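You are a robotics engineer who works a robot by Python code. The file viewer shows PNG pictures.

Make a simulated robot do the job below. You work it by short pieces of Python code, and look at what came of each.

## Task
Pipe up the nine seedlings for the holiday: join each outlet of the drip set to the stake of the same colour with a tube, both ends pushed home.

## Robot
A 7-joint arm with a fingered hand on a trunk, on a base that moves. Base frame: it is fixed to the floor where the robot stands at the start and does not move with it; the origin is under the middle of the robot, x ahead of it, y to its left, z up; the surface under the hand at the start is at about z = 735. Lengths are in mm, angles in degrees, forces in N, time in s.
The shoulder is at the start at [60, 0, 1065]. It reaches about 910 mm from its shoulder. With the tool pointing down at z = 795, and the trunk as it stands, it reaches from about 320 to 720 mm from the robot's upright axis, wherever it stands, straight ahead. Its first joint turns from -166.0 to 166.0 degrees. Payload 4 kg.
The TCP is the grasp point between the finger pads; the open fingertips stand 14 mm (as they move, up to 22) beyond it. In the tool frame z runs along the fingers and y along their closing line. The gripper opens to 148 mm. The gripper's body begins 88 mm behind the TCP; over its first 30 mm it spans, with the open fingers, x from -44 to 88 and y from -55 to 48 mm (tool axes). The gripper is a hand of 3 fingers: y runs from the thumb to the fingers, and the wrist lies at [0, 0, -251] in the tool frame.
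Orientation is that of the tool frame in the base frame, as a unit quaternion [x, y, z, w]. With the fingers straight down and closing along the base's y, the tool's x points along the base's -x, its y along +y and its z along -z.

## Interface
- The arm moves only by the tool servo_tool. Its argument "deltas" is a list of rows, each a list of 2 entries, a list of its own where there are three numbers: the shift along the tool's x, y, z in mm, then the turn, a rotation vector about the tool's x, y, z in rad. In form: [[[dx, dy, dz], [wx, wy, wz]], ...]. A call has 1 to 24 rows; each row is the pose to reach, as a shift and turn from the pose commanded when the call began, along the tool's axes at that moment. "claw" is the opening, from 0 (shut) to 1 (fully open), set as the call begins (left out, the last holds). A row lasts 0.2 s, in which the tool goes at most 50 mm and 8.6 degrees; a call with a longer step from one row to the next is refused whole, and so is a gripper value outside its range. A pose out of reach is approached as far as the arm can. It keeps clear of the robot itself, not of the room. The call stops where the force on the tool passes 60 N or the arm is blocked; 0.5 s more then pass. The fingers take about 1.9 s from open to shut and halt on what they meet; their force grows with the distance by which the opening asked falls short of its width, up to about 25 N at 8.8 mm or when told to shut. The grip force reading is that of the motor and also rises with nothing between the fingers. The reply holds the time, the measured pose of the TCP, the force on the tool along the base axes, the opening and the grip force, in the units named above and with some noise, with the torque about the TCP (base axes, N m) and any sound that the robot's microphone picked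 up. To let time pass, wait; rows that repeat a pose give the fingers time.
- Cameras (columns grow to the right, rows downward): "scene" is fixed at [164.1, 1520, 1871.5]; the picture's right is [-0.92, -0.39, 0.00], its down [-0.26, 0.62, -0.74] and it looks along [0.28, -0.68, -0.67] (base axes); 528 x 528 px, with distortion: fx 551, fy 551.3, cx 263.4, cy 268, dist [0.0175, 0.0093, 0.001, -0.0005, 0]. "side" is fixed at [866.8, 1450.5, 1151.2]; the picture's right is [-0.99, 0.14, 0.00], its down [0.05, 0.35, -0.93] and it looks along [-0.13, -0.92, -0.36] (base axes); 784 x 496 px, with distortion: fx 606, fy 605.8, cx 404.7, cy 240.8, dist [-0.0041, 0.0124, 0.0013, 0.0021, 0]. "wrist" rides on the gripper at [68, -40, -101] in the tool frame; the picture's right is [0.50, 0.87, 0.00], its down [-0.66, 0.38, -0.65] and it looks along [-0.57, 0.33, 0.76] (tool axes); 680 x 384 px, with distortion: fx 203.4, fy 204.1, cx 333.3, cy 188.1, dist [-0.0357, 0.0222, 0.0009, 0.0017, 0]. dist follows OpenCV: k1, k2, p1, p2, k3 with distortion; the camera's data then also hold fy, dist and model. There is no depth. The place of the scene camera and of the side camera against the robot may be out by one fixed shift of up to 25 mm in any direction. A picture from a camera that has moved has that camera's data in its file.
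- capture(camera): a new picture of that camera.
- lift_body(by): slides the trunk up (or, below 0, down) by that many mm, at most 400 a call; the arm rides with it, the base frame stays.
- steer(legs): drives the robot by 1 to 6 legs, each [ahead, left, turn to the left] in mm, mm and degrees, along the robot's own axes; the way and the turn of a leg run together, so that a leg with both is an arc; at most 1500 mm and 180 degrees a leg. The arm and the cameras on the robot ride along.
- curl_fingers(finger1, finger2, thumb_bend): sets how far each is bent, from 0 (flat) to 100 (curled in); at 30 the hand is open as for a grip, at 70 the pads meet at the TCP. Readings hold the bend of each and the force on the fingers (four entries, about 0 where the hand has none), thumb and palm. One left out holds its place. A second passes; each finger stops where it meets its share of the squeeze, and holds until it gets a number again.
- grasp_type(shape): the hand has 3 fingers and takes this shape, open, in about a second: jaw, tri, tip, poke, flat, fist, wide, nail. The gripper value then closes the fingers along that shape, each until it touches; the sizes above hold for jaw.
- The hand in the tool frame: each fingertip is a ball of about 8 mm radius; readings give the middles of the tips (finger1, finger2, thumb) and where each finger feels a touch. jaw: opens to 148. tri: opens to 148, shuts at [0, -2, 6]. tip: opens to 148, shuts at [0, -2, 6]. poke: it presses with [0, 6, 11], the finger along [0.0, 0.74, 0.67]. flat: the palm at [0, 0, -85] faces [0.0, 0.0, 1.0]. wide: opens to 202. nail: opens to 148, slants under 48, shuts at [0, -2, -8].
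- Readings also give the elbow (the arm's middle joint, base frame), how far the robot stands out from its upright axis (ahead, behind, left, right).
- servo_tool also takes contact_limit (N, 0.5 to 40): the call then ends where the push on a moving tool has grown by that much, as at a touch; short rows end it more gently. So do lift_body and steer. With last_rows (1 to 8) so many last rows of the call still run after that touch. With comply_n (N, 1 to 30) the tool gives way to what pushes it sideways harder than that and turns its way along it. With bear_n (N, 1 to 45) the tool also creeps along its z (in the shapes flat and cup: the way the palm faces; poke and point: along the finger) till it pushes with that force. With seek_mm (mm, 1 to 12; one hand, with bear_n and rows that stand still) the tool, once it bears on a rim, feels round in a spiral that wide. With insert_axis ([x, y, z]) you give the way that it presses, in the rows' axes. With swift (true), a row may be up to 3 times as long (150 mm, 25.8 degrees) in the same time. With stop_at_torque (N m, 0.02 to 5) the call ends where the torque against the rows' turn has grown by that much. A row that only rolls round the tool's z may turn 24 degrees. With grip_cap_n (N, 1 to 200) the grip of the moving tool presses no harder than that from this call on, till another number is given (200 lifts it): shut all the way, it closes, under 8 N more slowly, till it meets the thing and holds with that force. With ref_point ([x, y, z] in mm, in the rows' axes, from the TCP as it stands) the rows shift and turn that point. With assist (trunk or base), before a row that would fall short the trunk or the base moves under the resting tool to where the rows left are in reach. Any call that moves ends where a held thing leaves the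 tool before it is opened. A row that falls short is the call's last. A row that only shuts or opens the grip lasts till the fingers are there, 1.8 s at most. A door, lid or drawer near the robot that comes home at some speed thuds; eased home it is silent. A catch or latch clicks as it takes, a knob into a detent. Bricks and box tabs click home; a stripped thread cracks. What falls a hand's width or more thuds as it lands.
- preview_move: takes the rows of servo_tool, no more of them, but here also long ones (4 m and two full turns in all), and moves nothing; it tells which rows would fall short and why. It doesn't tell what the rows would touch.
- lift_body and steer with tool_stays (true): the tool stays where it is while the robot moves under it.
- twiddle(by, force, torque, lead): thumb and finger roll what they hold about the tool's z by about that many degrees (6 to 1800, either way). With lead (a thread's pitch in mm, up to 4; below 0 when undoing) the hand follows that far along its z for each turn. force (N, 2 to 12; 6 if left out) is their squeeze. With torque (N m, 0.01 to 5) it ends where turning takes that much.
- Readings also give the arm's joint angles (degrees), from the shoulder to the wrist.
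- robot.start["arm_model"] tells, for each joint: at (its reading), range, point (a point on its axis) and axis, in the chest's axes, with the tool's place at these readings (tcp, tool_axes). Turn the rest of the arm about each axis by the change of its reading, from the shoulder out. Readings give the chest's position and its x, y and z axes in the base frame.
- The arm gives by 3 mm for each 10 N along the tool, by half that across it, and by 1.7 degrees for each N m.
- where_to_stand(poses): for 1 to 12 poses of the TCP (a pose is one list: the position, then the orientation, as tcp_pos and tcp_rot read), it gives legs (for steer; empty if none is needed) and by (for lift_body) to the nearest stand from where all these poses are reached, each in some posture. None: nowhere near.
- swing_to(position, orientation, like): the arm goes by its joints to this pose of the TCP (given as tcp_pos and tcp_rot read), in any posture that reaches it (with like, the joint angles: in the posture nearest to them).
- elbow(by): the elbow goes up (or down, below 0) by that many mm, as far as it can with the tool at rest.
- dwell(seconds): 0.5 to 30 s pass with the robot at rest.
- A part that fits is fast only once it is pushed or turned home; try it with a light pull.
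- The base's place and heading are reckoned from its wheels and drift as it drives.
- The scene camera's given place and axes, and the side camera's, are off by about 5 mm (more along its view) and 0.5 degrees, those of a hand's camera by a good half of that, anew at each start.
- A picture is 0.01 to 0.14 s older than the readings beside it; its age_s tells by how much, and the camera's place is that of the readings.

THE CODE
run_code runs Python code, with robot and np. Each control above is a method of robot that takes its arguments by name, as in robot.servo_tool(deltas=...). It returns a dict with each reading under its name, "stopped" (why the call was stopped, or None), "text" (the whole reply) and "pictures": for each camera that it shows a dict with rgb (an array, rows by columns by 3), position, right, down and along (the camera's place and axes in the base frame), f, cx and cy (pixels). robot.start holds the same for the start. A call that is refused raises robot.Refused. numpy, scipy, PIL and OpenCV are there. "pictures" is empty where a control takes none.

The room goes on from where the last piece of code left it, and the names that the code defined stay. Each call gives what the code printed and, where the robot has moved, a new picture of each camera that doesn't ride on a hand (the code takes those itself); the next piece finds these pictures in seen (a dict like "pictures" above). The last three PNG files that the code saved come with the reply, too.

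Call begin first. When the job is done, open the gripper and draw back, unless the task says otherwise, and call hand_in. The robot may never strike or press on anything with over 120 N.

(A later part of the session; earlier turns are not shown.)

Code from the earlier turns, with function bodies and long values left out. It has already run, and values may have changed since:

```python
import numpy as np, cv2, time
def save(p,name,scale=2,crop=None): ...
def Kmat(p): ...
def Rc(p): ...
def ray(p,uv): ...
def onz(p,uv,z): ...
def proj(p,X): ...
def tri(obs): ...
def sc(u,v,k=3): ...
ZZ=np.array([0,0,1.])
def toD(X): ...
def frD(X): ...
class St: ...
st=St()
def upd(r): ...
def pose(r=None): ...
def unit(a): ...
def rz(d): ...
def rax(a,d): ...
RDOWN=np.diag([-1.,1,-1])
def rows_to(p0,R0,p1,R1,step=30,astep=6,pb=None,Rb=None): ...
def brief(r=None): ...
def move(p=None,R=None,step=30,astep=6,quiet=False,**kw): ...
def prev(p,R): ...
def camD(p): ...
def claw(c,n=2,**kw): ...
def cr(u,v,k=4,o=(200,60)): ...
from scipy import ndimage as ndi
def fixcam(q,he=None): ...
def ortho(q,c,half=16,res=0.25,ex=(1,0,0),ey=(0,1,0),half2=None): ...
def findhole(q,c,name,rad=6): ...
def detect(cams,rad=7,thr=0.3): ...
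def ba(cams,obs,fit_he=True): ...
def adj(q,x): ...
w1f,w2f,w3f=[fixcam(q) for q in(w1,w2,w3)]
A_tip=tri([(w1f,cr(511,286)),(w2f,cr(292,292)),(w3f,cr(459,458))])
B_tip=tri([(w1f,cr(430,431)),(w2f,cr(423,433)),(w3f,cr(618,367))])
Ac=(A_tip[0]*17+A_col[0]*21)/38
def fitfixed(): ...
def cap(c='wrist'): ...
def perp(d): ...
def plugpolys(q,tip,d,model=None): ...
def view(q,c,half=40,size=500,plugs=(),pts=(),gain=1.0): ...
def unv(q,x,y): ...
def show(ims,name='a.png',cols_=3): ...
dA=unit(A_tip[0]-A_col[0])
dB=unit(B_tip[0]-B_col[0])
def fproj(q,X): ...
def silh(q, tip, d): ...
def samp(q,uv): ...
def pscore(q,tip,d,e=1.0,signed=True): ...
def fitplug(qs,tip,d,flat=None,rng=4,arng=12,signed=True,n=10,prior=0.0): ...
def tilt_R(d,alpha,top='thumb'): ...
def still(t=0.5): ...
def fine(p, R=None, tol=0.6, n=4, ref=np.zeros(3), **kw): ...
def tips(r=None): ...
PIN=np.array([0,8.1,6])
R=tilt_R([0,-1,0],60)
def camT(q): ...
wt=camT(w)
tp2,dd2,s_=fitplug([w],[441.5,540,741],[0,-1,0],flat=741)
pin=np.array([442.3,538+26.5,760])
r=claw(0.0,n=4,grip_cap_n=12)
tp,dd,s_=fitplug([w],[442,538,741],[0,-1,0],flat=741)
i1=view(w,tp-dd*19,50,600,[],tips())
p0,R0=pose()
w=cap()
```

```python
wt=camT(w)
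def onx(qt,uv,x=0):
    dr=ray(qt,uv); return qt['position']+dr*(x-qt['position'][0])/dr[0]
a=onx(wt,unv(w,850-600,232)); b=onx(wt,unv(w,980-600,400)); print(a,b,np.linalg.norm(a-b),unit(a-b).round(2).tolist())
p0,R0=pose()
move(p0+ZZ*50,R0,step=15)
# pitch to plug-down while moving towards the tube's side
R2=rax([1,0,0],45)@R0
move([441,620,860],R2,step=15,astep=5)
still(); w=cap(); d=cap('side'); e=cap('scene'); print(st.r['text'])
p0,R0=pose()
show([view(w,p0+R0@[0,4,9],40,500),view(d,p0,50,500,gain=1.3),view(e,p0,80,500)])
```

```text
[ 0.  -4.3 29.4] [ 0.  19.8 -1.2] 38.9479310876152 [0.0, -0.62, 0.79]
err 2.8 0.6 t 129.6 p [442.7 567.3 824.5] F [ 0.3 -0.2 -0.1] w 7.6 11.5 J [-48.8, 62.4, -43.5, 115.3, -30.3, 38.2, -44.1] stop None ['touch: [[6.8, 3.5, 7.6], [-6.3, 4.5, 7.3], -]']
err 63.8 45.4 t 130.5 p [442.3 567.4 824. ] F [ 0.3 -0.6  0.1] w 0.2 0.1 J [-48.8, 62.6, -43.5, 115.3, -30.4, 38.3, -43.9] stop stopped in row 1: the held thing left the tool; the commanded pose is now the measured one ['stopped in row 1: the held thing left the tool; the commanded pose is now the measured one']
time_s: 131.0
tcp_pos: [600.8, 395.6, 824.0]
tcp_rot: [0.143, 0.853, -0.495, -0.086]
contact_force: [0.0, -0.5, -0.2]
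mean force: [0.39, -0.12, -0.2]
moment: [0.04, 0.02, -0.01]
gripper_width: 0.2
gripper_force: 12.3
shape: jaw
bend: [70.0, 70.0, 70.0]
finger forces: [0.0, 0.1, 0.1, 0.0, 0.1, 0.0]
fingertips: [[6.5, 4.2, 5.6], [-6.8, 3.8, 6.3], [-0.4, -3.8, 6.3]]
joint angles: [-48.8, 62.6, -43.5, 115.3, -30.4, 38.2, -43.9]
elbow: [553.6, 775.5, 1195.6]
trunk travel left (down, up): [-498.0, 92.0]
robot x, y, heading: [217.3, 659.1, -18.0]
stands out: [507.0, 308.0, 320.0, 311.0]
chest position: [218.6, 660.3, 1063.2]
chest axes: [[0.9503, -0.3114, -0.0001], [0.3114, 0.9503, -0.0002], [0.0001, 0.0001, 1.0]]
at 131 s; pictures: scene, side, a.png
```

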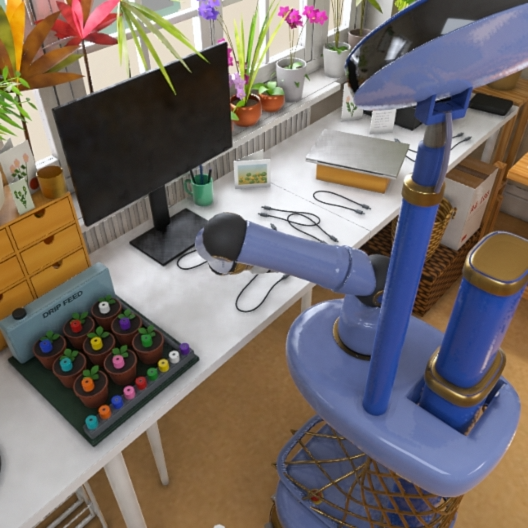

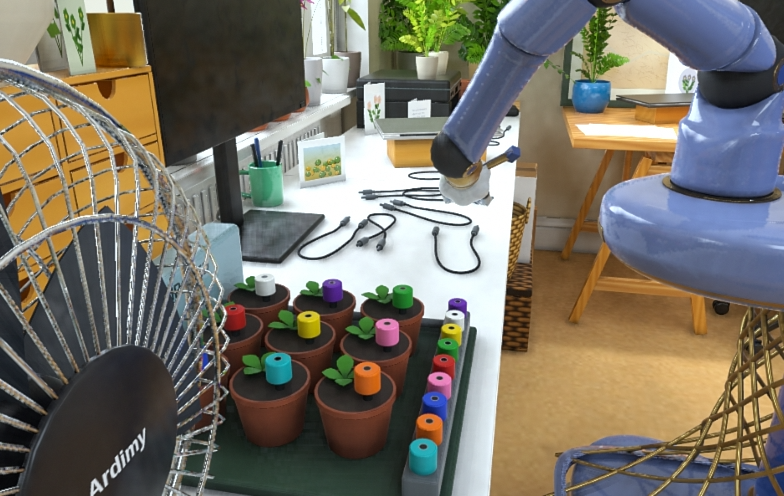

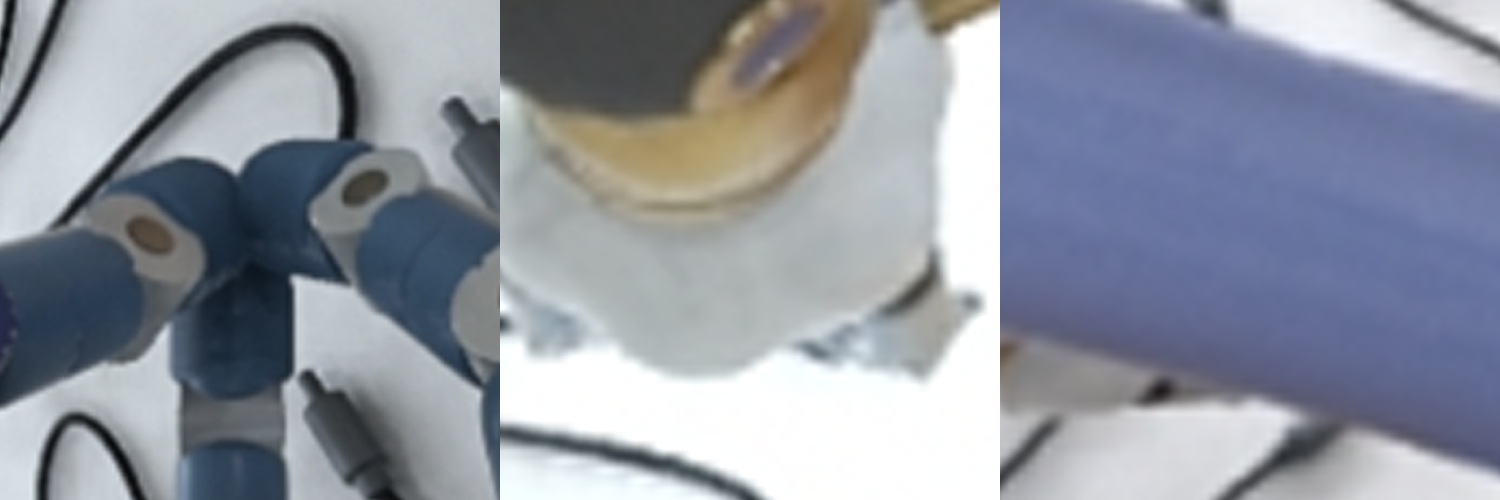

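```python
def brief(r=None):
    r=r or st.r; p,R=pose(r)
    ex=[l[:110] for l in r['text'].split('\n') if not any(l.startswith(k) for k in('time_s','tcp_','contact_force','moment','gripper_','shape','bend','finger forces','fingertips','joint','elbow','trunk','robot x','stands','chest','mean force'))]
    print('t',r['time_s'],'p',p,'F',toD(r.get('mean force',r['contact_force'])),'w',r['gripper_width'],r['gripper_force'],'J',[round(x) for x in r['joint angles']],ex)
def topview(q,c,half=150,res=0.5,z=741,grid=50,half2=None):
    # picture right = -v, picture up = +u (as the robot sees it)
    im,P=ortho(q,[c[0],c[1],z],half,res,ex=(0,-1,0),ey=(-1,0,0),half2=half2); im=im.copy(); h2=half2 or half
    for v in np.arange(np.ceil((c[1]-half)/grid)*grid,c[1]+half,grid):
        x=int((c[1]+half-v)/res); cv2.line(im,(x,0),(x,8),(255,0,0),1); cv2.putText(im,str(int(v)),(x-14,20),0,0.4,(255,0,0),1,cv2.LINE_AA)
        for u in np.arange(np.ceil((c[0]-h2)/grid)*grid,c[0]+h2,grid):
            y=int((c[0]+h2-u)/res); cv2.drawMarker(im,(x,y),(255,0,0),cv2.MARKER_CROSS,5,1)
    for u in np.arange(np.ceil((c[0]-h2)/grid)*grid,c[0]+h2,grid):
        y=int((c[0]+h2-u)/res); cv2.putText(im,str(int(u)),(2,y+4),0,0.4,(255,0,0),1,cv2.LINE_AA)
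    return im
claw(1.0,grip_cap_n=200)
move([440,600,880],RDOWN@rz(30),quiet=True)
move([440,600,830],RDOWN@rz(30),quiet=True)
still(); w=cap()
show([topview(w,[450,620],160,0.5)])
```

```text
at 137 s; pictures: scene, side, a.png
```

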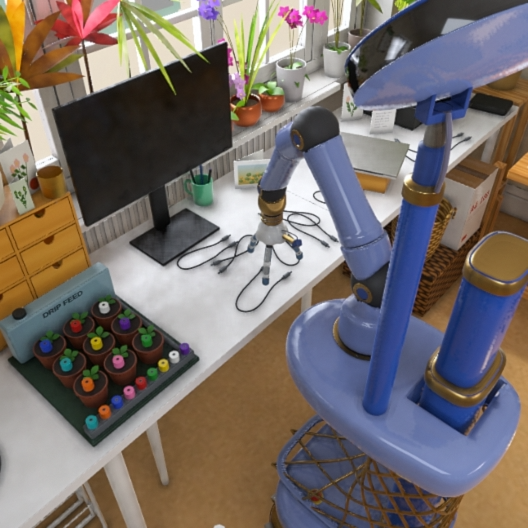

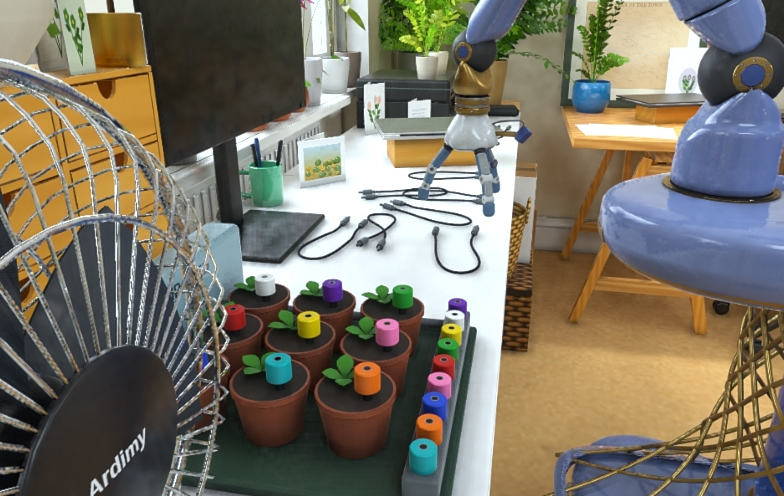

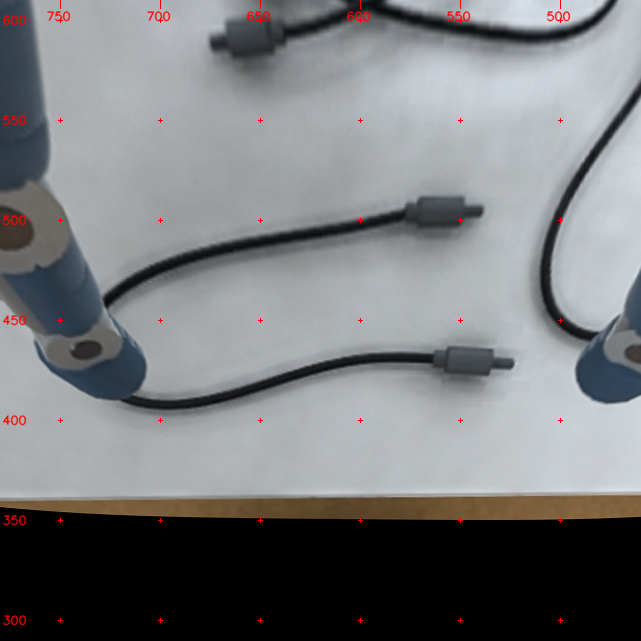

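```python
def vertR(xdir):
    x=unit([xdir[0],xdir[1],0]); z=-ZZ; return np.array([x,np.cross(z,x),z]).T
tp,dd,s_=fitplug([w],[428.5,524,741],[-0.06,-1,0],flat=741.5);print(tp,dd.round(3).tolist(),s_)
c=tp-dd*21
R=vertR(-dd)
upd(robot.grasp_type(shape='nail'))
claw(0.2)
NREF=np.array([0,-4.0,0])
move(c+ZZ*30-R@NREF,R,quiet=True)
still(); w=cap()
print(tips())
fine(c+ZZ*8,R,ref=NREF)
p0,R0=pose()
move(p0-ZZ*20,R0,step=2,contact_limit=2.5)
print(tips())
still(); w2=cap()
r=claw(0.0,n=6,grip_cap_n=5,bear_n=3); brief(); print(r['fingertips'],r['finger forces'])
w3=cap()
p0,R0=pose()
move(p0+ZZ*15,R0,step=8); still(); print(st.r['fingertips'],st.r['finger forces'])
w4=cap(); d=cap('side')
show([view(w2,c,40,500,[(tp,dd)],tips()),view(w3,c,40,500),view(w4,c+ZZ*15,40,500),view(d,c+ZZ*15,50,500)],cols_=2)
```

```text
[427.9 525.  741.5] [-0.07, -0.998, 0.0] 4.3271614420699365
[[446.2 565.9 780.9]
 [442.9 526.  780.7]
 [410.2 548.7 779.2]]
err 4.5 0.0 t 147.8 p [433.3 546.4 733.1] F [ 0.6 -0.2  2. ] w 29.7 0.1 J [5, 47, -21, 115, 39, 25, -50] ['touch: [[14.8, 12.3, 0.1], -, [0.3, -22.7, -0.3]]', 'stopped in row 9: the force on the tool changed by as much as was asked; the commanded pose now lies on the ro']
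[[445.1 566.2 741. ]
 [442.8 525.8 741.9]
 [410.  548.4 740.8]]
t 150.4 p [433.  546.8 733.5] F [-0.2  0.4  2.6] w 16.4 5.3 J [5, 47, -21, 115, 39, 25, -50] ['touch: [[10.3, 2.8, -8.4], [-10.7, 1.3, -9.8], [-0.6, -11.9, -5.8]]']
[[13.1, 8.4, -9.6], [-11.8, 7.1, -8.5], [0.5, -15.9, -9.4]] [4.3, 1.7, 0.1, 0.0, 7.2, 0.1]
err 1.1 0.0 t 151.3 p [433.8 546.1 748.2] F [ 0.2 -0.3  0.3] w 15.8 3.3 J [4, 45, -22, 116, 37, 26, -49] ['touch: [[9.7, 1.7, -7.2], [-12.0, 1.1, -9.0], [-1.5, -10.7, -7.9]]']
[[13.2, 6.6, -9.3], [-11.8, 7.1, -8.5], [0.6, -17.5, -8.4]] [3.1, 1.2, 0.1, 0.1, 4.0, 0.0]
at 152 s; pictures: scene, side, a.png
```

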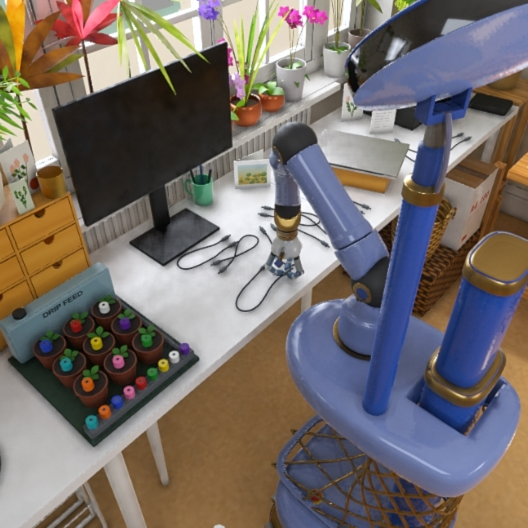

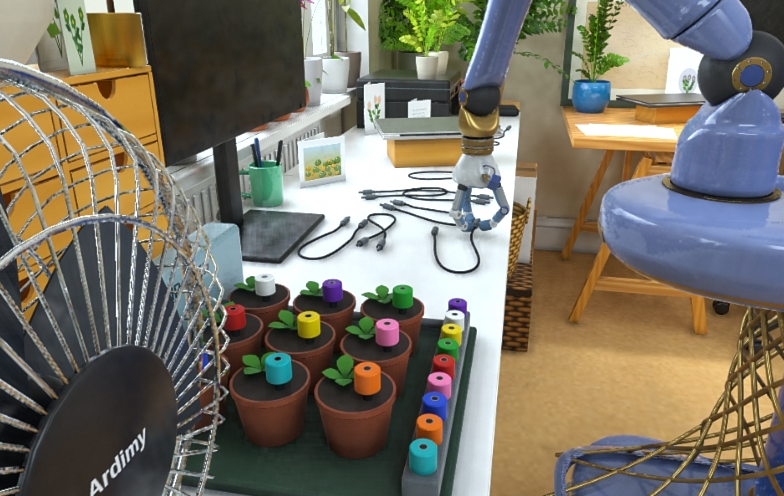

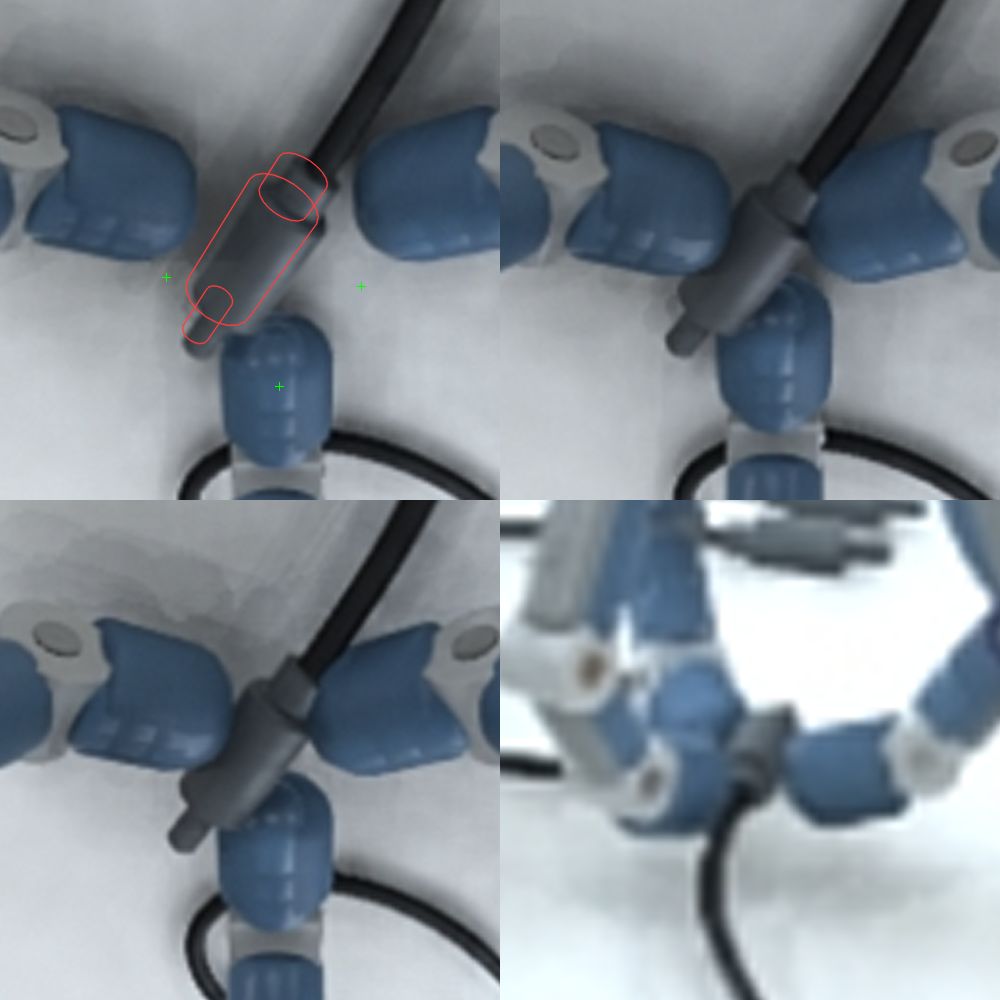

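```python
def onplane(q,uv,ax,val):
    dr=ray(q,uv); return q['position']+dr*(val-q['position'][ax])/dr[ax]
print('robot',toD(st.r['chest position']))
for uv in[(600,215),(640,175),(660,280),(690,130)]: print(uv,onplane(d,uv,1,696))
claw(0.0,n=3,grip_cap_n=10); print(st.r['fingertips'],st.r['finger forces'])
p0,R0=pose()
move(p0+[0,20,60],R0,step=10); still()
d1=cap('side'); w=cap()
p1,_=pose()
show([view(w,p1,40,500),view(d1,p1+[0,0,-30],110,500)])
```

```text
robot [  -4.6  695.4 1062.7]
(600, 215) [219.3 696.  836.2]
(640, 175) [167.9 696.  904.7]
(660, 280) [114.3 696.  732. ]
(690, 130) [107.5 696.  976.5]
[[10.8, 8.1, -9.3], [-10.0, 5.5, -8.6], [-0.4, -15.9, -9.0]] [5.3, 2.5, 0.0, 0.0, 6.3, 0.0]
err 2.1 0.3 t 155.2 p [431.8 566.4 808.4] F [-0.   0.1 -0.1] w 14.2 6.9 J [-4, 36, -28, 119, 32, 32, -42] ['touch: [[8.6, 3.1, -8.2], [-8.4, 1.8, -10.4], [-1.2, -10.0, -8.6]]']
at 157 s; pictures: scene, side, a.png
```

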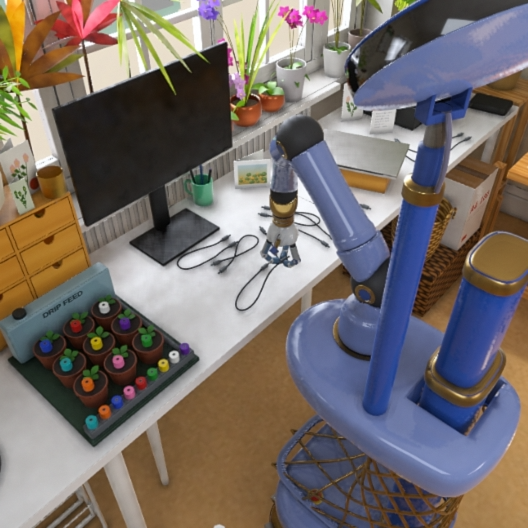

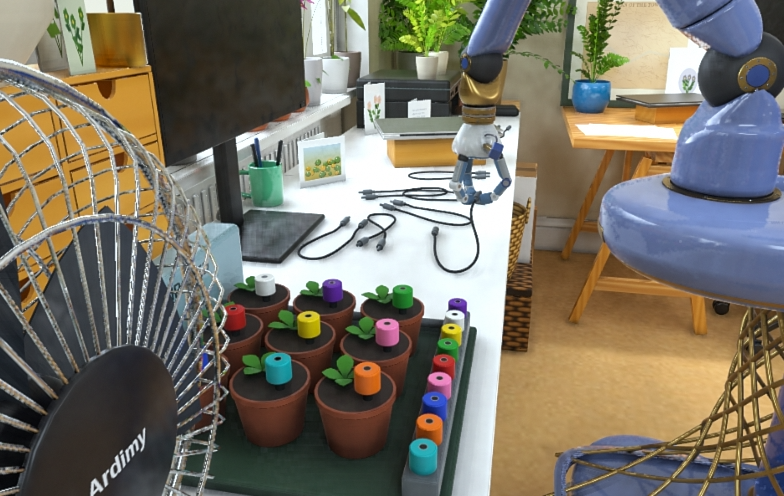

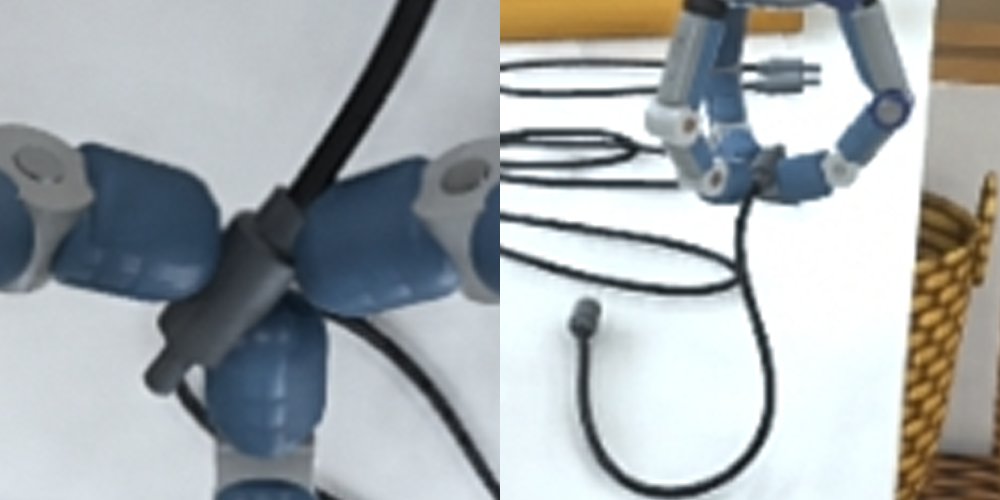

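```python
p0,R0=pose()
R1=rz(-60)@R0
move([450,680,900],R1,step=15,astep=4); still(1.0)
d1=cap('side'); e1=cap('scene'); w1=cap()
p1,_=pose()
move([470,740,1010],rz(-90)@R0,step=15,astep=4); still(1.5)
d2=cap('side'); e2=cap('scene'); w2=cap(); p2,_=pose()
show([view(w1,p1,60,450),view(d1,p1+[0,0,-80],180,450),view(e1,p1+[0,0,-80],200,450),view(w2,p2,60,450),view(d2,p2+[0,0,-130],200,450),view(e2,p2+[0,0,-130],220,450)])
```

```text
err 1.5 0.4 t 163.8 p [449.8 681.4 900.5] F [-0.5 -0.5  0. ] w 14.1 6.9 J [-41, 30, -53, 118, 32, 48, 33] ['touch: [[8.3, 2.9, -7.9], [-8.8, 1.5, -10.3], [-0.9, -10.2, -9.9]]']
err 1.6 0.3 t 168.6 p [ 470.1  738.5 1009.3] F [-0.2 -0.3 -0.3] w 13.9 6.8 J [-60, 28, -70, 105, 29, 67, 75] ['touch: [[8.4, 2.7, -7.7], [-8.0, 1.7, -10.1], [-0.8, -10.1, -9.3]]']
at 170 s; pictures: scene, side, a.png
```

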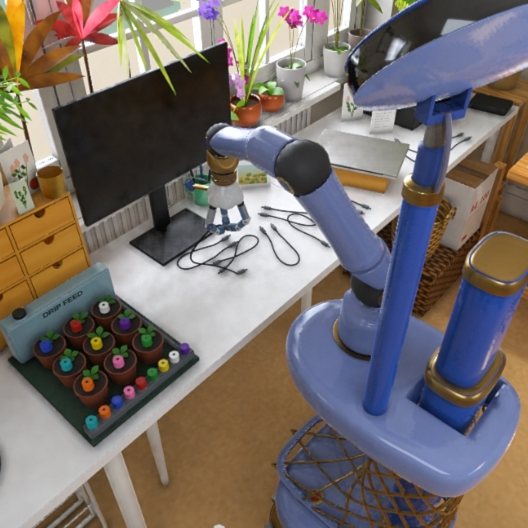

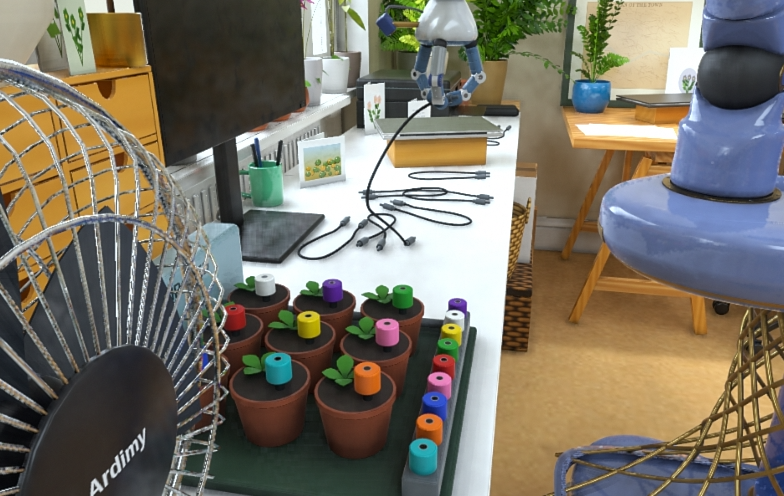

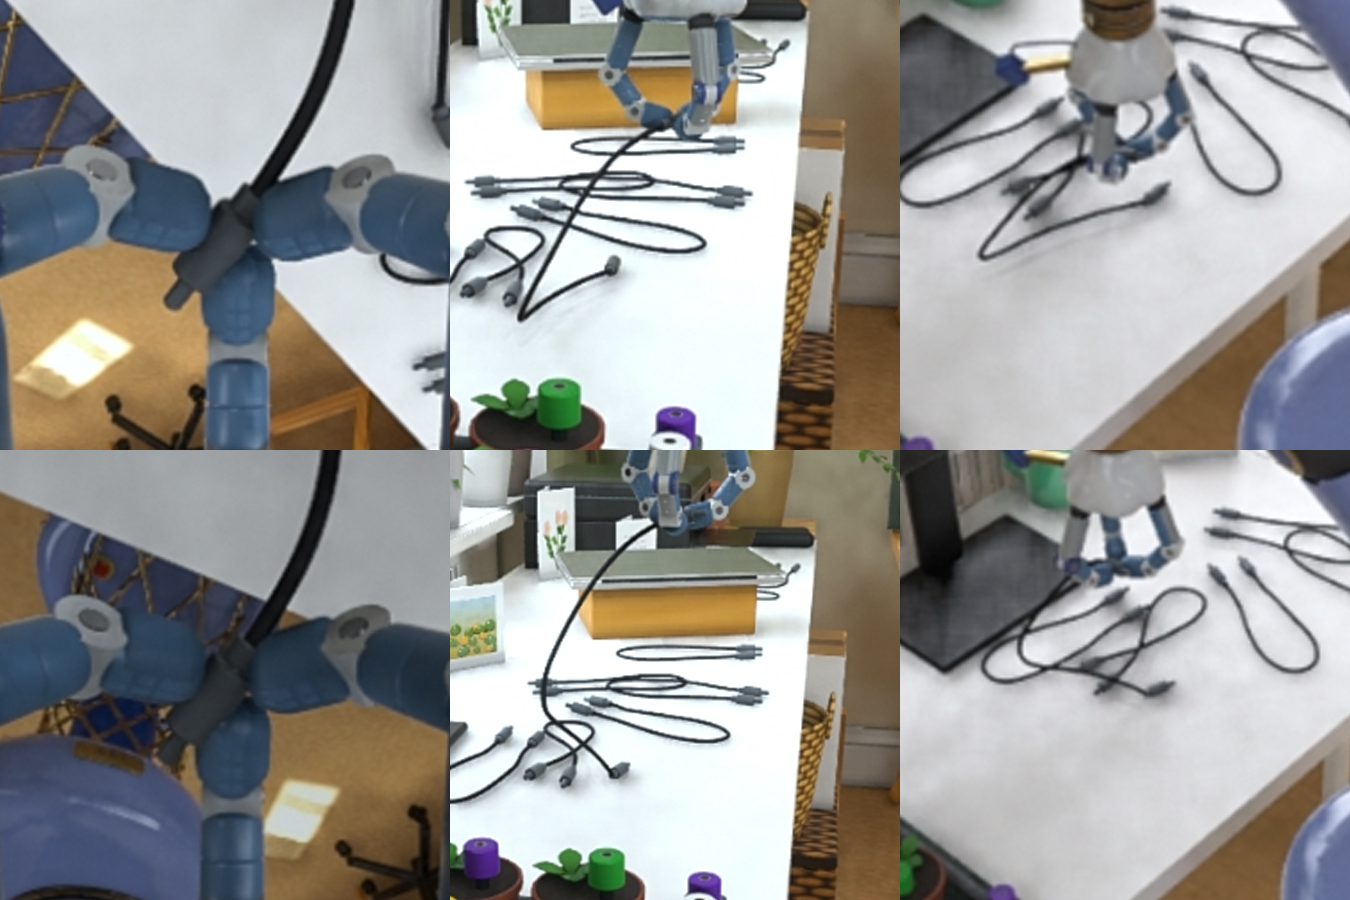

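```python
p0,R0=pose()
R=vertR([1,0,0])
move([450,820,900],R,step=15,astep=4)
move([400,840,800],R,step=15,astep=4); still(0.5)
d1=cap('side'); e1=cap('scene'); w1=cap()
save(w1,'a.png',1.5)
```

```text
err 0.8 0.3 t 172.7 p [450.  820.6 900.5] F [-0.9  0.7  0. ] w 13.9 6.6 J [-63, 36, -58, 114, 39, 53, 75] ['touch: [[7.1, 3.4, -7.5], [-7.7, 1.6, -10.6], [-1.5, -9.6, -8.8]]']
err 2.2 0.4 t 174.9 p [399.7 839.4 797.9] F [ 0.9 -0.8  0.3] w 13.9 7.7 J [-61, 42, -46, 124, 53, 36, 66] ['touch: [[7.2, 3.1, -8.8], [-7.8, 2.0, -9.7], [-0.5, -9.8, -9.3]]']
at 176 s; pictures: scene, side, a.png
```

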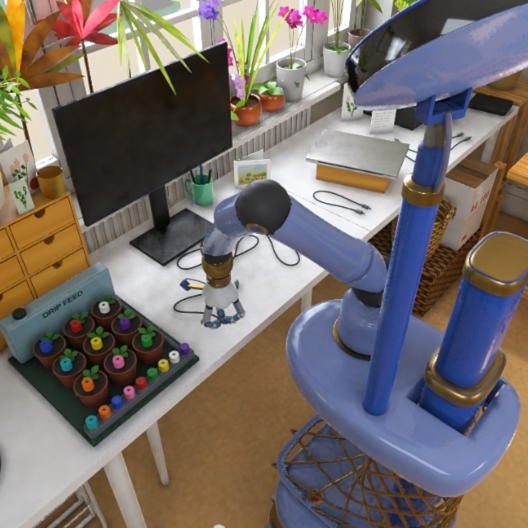

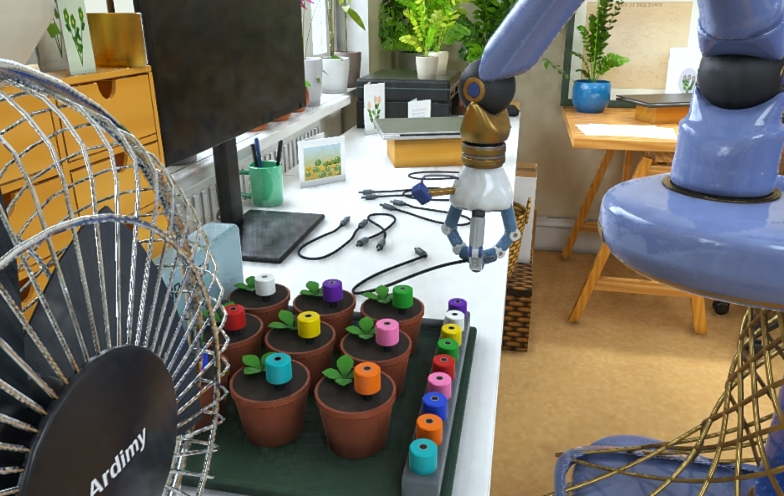

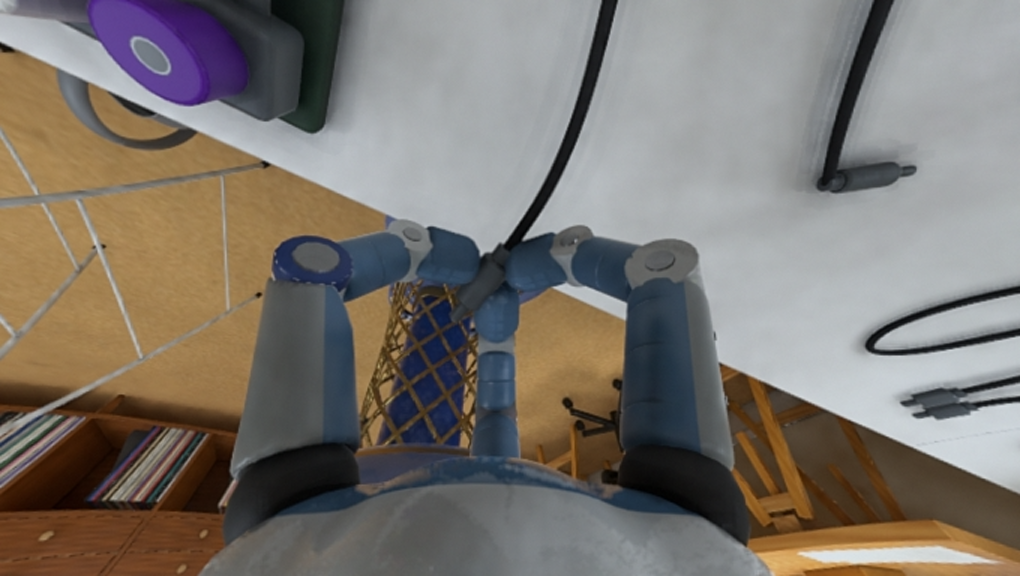

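```python
move([360,830,765],R,step=10)
move([322,830,739],R,step=8,contact_limit=4)
claw(0.25,n=3); brief()
move([322,830,790],R,step=12)
upd(robot.grasp_type(shape='jaw'))
move([350,800,800],R,step=20,quiet=True)
still(); w1=cap(); d1=cap('side')
show([topview(w1,[400,780],140,0.5),view(d1,[340,830,735],80,561)])
```

```text
err 1.0 0.3 t 177.4 p [360.1 830.7 765.7] F [ 0.1 -0.8 -0.6] w 13.9 7.3 J [-58, 42, -39, 132, 63, 28, 57] ['touch: [[7.6, 3.2, -9.2], [-7.6, 1.9, -10.4], [-1.1, -9.0, -8.4]]']
err 2.1 0.2 t 179.9 p [321.7 828.5 740.4] F [-0.2 -0.3  1. ] w 13.0 7.7 J [-53, 42, -29, 138, 77, 19, 46] ['touch: [[6.4, 3.2, -7.2], [-7.2, 1.0, -8.7], [-1.0, -9.9, -8.8]]']
t 182.1 p [321.9 828.4 740.4] F [0.  0.1 0.1] w 35.9 0.1 J [-53, 42, -29, 138, 76, 19, 46] []
err 2.2 0.5 t 183.6 p [321.3 831.9 789.2] F [-0.7 -0.4  0.3] w 35.9 0.0 J [-63, 35, -40, 139, 61, 26, 61] []
at 186 s; pictures: scene, side, a.png
```

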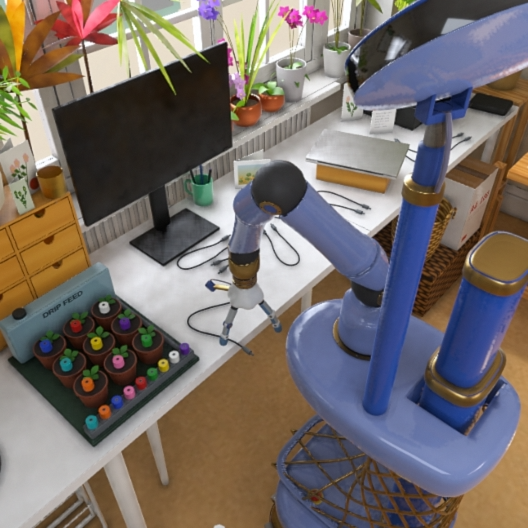

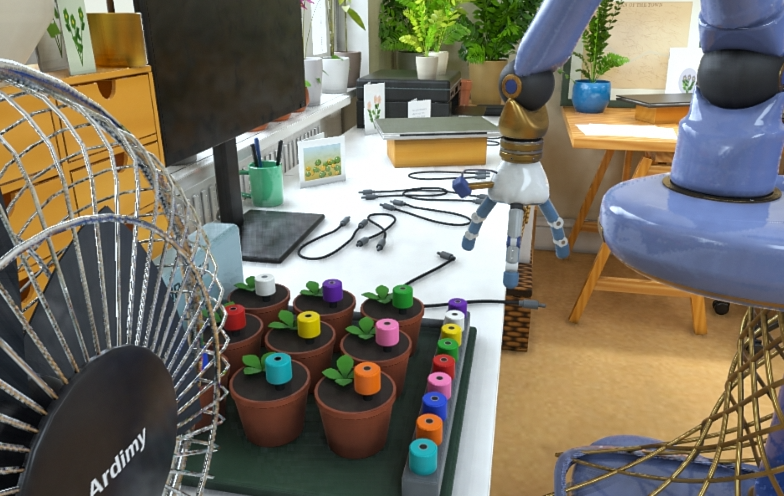

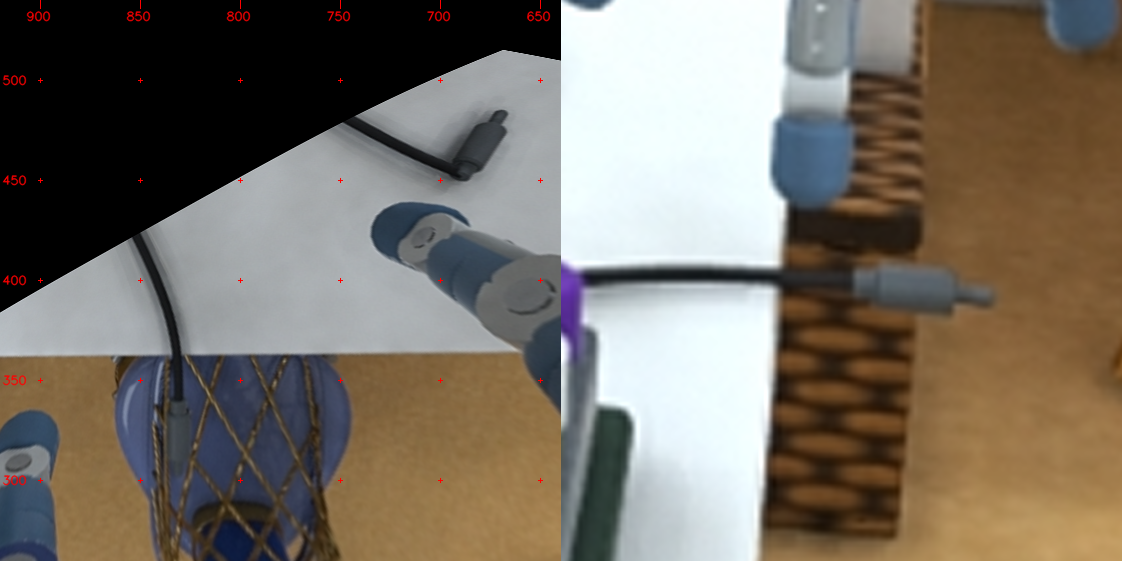

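```python
t0,e=tri([(d1,unv(d1,993-561,296)),(w1,proj(w1,[303,831,741]))]);print(t0,e)
tp,dd,s_=fitplug([w1,d1],t0,[-1,0,-0.1],signed=False,rng=3,arng=6);print(tp,dd.round(3).tolist(),s_)
show([view(w1,tp-dd*19,40,450,[(tp,dd)]),view(d1,tp-dd*19,40,450,[(tp,dd)])])
for top in('thumb','f1'):
    R=tilt_R(dd,40,top); prev(tp-dd*21+ZZ*60,R)
brief()
```

```text
[298.  830.7 734.7] [array([-0.1,  0.1]), array([-0. ,  0.2])]
[299.1 827.  732.3] [-0.984, -0.134, -0.113] 2.3401564066581306
every row is in reach
fingertips at the last pose, as now bent (base frame): [[609.0, 748.0, 765.0], [582.0, 608.0, 765.0], [503.0, 695.0, 844.0]]
would fall short: row 12, 13 (row 12: joint 6, 7 at its end (1 is at the shoulder); short by 3.0 mm and 10.0 degrees; another posture of the arm reaches the last pose; with assist the robot looks for a place from which the rows are in reach)
fingertips at the last pose, as now bent (base frame): [[503.0, 696.0, 844.0], [609.0, 748.0, 765.0], [582.0, 608.0, 765.0]]
t 186.1 p [350.9 799.7 799.4] F [ 0.1 -0.2 -0.4] w 147.9 0.1 J [-58, 35, -44, 136, 56, 28, 58] []
at 186 s; pictures: scene, side, a.png
```

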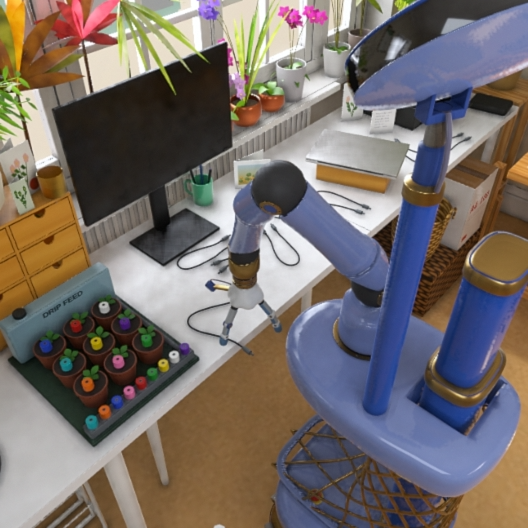

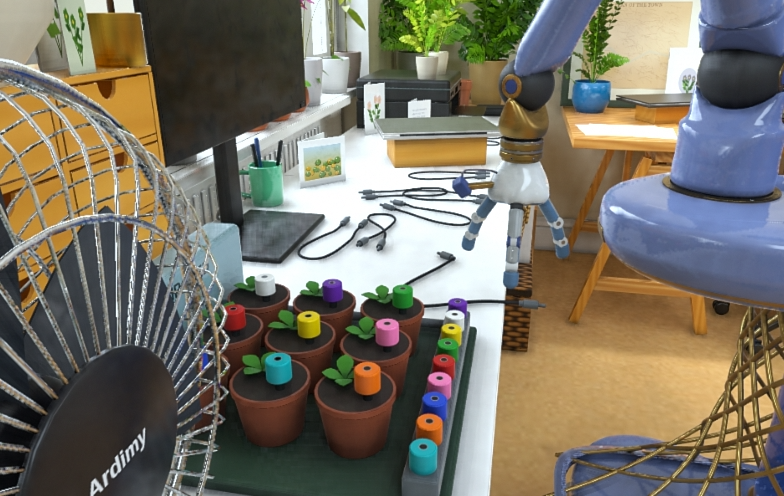

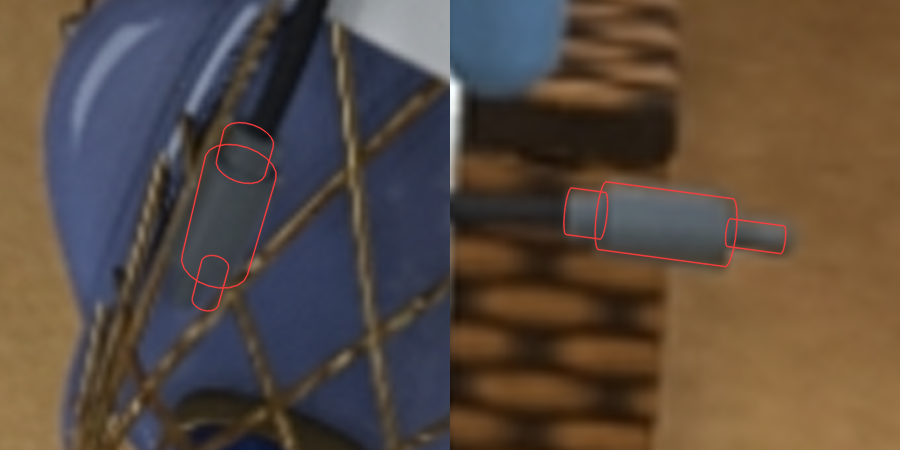

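```python
ws=[(w3f,A_tip[0],dA),(w3f,B_tip[0],dB),(w2f,A_tip[0],dA),(w2f,B_tip[0],dB),(w1f,A_tip[0],dA),(w1f,B_tip[0],dB)]
for m in ([(0,9.5,2.5),(9.5,32,6.1),(32,38,4.2)],[(0,9.5,2.5),(9.5,33.5,6.5),(33.5,39.5,4.3)],[(0,9,2.5),(9,33,6.5),(33,39,4.5)],[(0,9,2.5),(9,32,6.5),(32,38,4.5)],[(0,10,2.5),(10,34,6.5),(34,40,4.5)],[(0,8,2.5),(8,32,6.5),(32,38,4.5)],[(0,9,2.5),(9,33,7),(33,39,4.8)],[(0,9,2.5),(9,33,6),(33,39,4.2)]):
    PL=m; print(m,np.mean([fitplug([q],t,d_,flat=741.5,rng=1.5,arng=4,n=3)[2] for q,t,d_ in ws]).round(3))
for q,X in((w1,[318,831,736]),(d1,[318,831,736]),(w3f,Ac),(w2f,Ac),(w1f,Ac),(w4,c+ZZ*17)):
    uv=proj(q,X).round().astype(int); print(q['rgb'][uv[1]-2:uv[1]+3,uv[0]-2:uv[0]+3].reshape(-1,3).mean(0))
```

```text
[(0, 9.5, 2.5), (9.5, 32, 6.1), (32, 38, 4.2)] 3.928
[(0, 9.5, 2.5), (9.5, 33.5, 6.5), (33.5, 39.5, 4.3)] 3.832
[(0, 9, 2.5), (9, 33, 6.5), (33, 39, 4.5)] 3.795
[(0, 9, 2.5), (9, 32, 6.5), (32, 38, 4.5)] 3.81
[(0, 10, 2.5), (10, 34, 6.5), (34, 40, 4.5)] 3.813
[(0, 8, 2.5), (8, 32, 6.5), (32, 38, 4.5)] 3.705
[(0, 9, 2.5), (9, 33, 7), (33, 39, 4.8)] 3.502
[(0, 9, 2.5), (9, 33, 6), (33, 39, 4.2)] 3.793
[65.6 71.3 77.2]
[ 88.3  95.6 101.7]
[60.6 66.7 71.4]
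[69.8 76.6 83. ]
[58.4 64.2 68.7]
[60.1 66.4 72.7]
at 186 s; pictures: none, as the robot has not moved
```

```python
PL=[(0,10,2.5),(10,33,6.2),(33,39,4.3)]
def plugness(q):
    if '_L' not in q:
        f=cv2.GaussianBlur(q['rgb'].astype(np.float32),(0,0),0.6); S=f.sum(2)+20
        c1=(f[...,2]-f[...,0])/S; c2=(2*f[...,1]-f[...,0]-f[...,2])/S; m=f.mean(2)
        q['_L']=np.exp(-(c1-0.045)**2/(2*0.045**2)-c2**2/(2*0.04**2))/(1+np.exp((36-m)/5))/(1+np.exp((m-135)/10))
    return q['_L']
def pscore(q,tip,d,e=1.0,signed=True):
    P,N,W=silh(q,tip,d); px=np.dot(tip-d*19-q['position'],q['along'])/q['f']*e
    n=len(P); uv=fproj(q,np.r_[P+N*px,P-N*px,P-N*min(px*1.8,2.3)]); s=samp(q,uv[:2*n]); a,b=s[:n],s[n:]
    if signed: g=(a-b).mean(1); g=np.sign(g)*np.sqrt(abs(g)+4)-2*np.sign(g)
    else:
        L=ndi.map_coordinates(plugness(q),[uv[:,1],uv[:,0]],order=1,mode='nearest')
        g=(np.sqrt(np.linalg.norm(a-b,axis=1)/1.7+4)-2)*(0.15+L[2*n:])+1.2*(L[2*n:]-L[:n])
    return (g*W).sum()/W.sum()
tp,dd,s_=fitplug([w1,d1],t0,[-1,0,-0.1],signed=False,rng=3,arng=6);print(tp,dd.round(3).tolist(),s_)
ims=[view(w1,tp-dd*19,40,400,[(tp,dd)]),view(d1,tp-dd*19,40,400,[(tp,dd)])]
CH=np.array([0,0,6.])
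claw(0.25)
R=tilt_R(dd,40)
move([345,830,830],R,quiet=True)
move(tp-dd*22+[10,0,45]-R@CH,R)
still(); w2=cap(); d2=cap('side')
tp2,dd2,s_=fitplug([w2,d2],tp,dd,signed=False,rng=3,arng=6);print(tp2,dd2.round(3).tolist(),s_)
ims+=[view(w2,tp-dd*19,50,400,[(tp2,dd2)]),view(d2,tp-dd*19+ZZ*30,100,400,[(tp2,dd2)],tips())]
show(ims,cols_=4)
```

```text
[298.7 829.9 734. ] [-0.999, -0.017, -0.035] 2.1681725670125607
err 2.3 0.3 t 193.5 p [333.9 830.  786.6] F [ 0.2 -0.2 -0.1] w 36.6 0.0 J [-34, 53, -22, 103, 27, 71, -6] []
[297.1 830.1 734.2] [-1.0, 0.002, -0.025] 1.9308116247527591
at 194 s; pictures: scene, side, a.png
```

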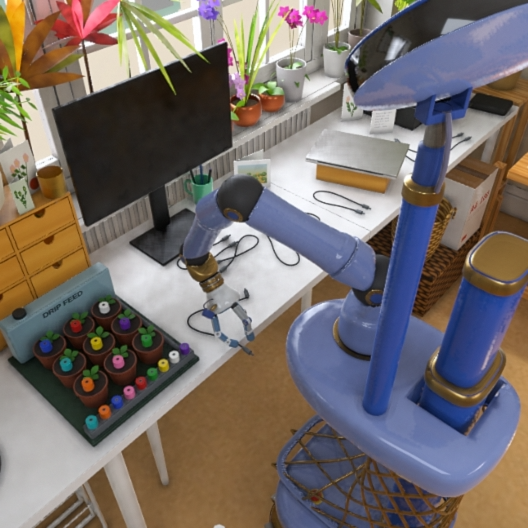

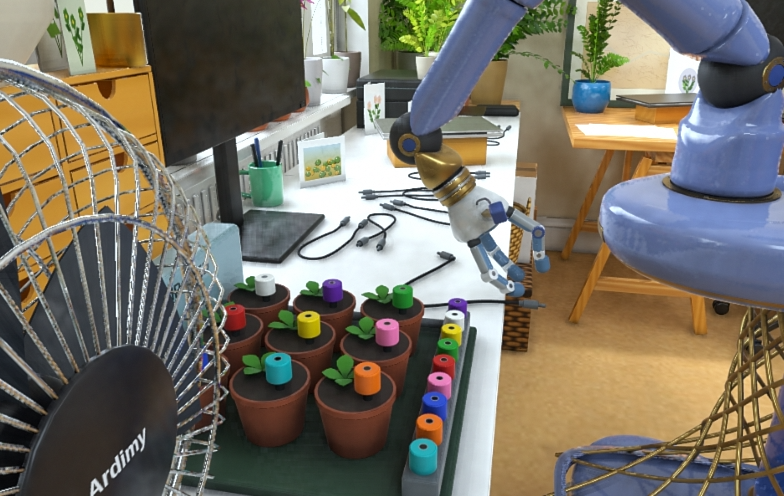

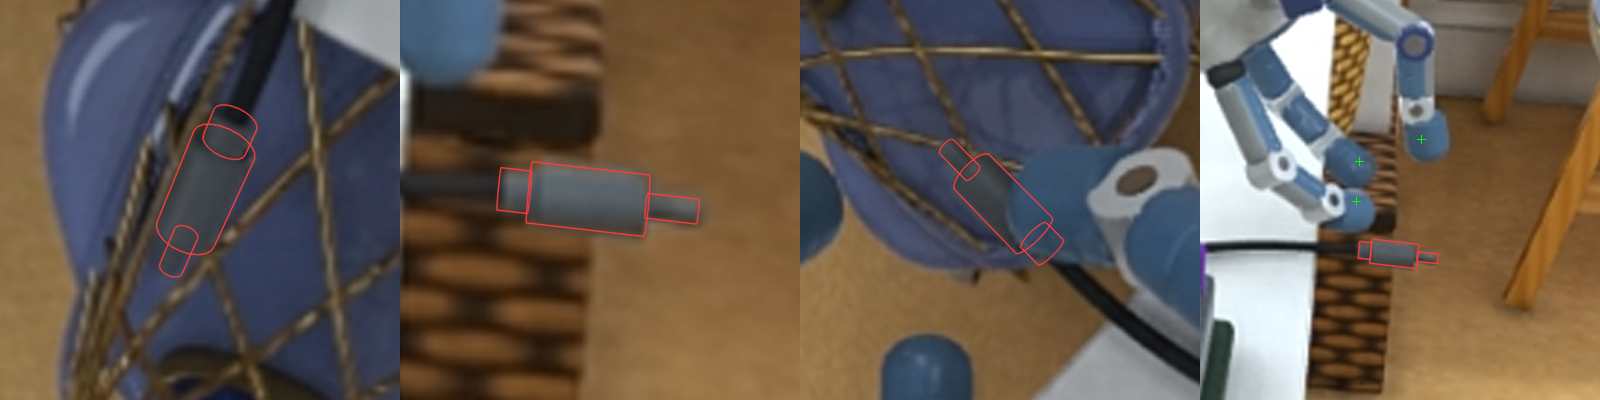

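```python
tp=np.array([298.,830,734.]); dd=unit([-1,0,-0.03])
claw(0.2)
R=tilt_R(dd,45)
c=tp-dd*24
move(c+[0,0,20]-R@CH,R,quiet=True)
fine(c+[0,0,20],R,ref=CH)
p0,R0=pose()
move(p0+[0,0,-20],R0,step=4,contact_limit=2)
print(tips())
still(); w2=cap(); d2=cap('side')
r=claw(0.0,n=6,grip_cap_n=6); brief(); print(r['fingertips'],r['finger forces'])
still(); w3=cap(); d3=cap('side')
show([view(w2,c,40,400),view(d2,c,50,400,[],tips()),view(w3,c,40,400),view(d3,c,50,400)],cols_=4)
```

```text
err 7.9 0.2 t 200.0 p [326.2 828.3 745.8] F [-0.9  0.2  0.1] w 29.5 0.1 J [-31, 61, -19, 98, 28, 72, -6] ['touch: [[36.0, 28.3, -15.2], -, -]', 'stopped in row 5: the force on the tool changed by as much as was asked; the commanded pose now lies on the ro']
[[329.3 847.5 734.2]
 [329.6 808.  733.9]
 [305.8 827.7 756.7]]
t 202.4 p [326.2 828.4 745.8] F [-0.   0.   0.1] w 9.1 5.7 J [-31, 61, -19, 98, 28, 72, -6] ['touch: [[6.4, 4.7, 5.4], [-6.3, 4.6, 5.9], [-1.2, -5.1, 8.0]]']
[[10.1, 4.9, 5.8], [-12.7, 6.3, 5.8], [0.1, -10.1, 5.3]] [6.1, 6.5, 0.0, 0.0, 2.9, 0.0]
at 203 s; pictures: scene, side, a.png
```

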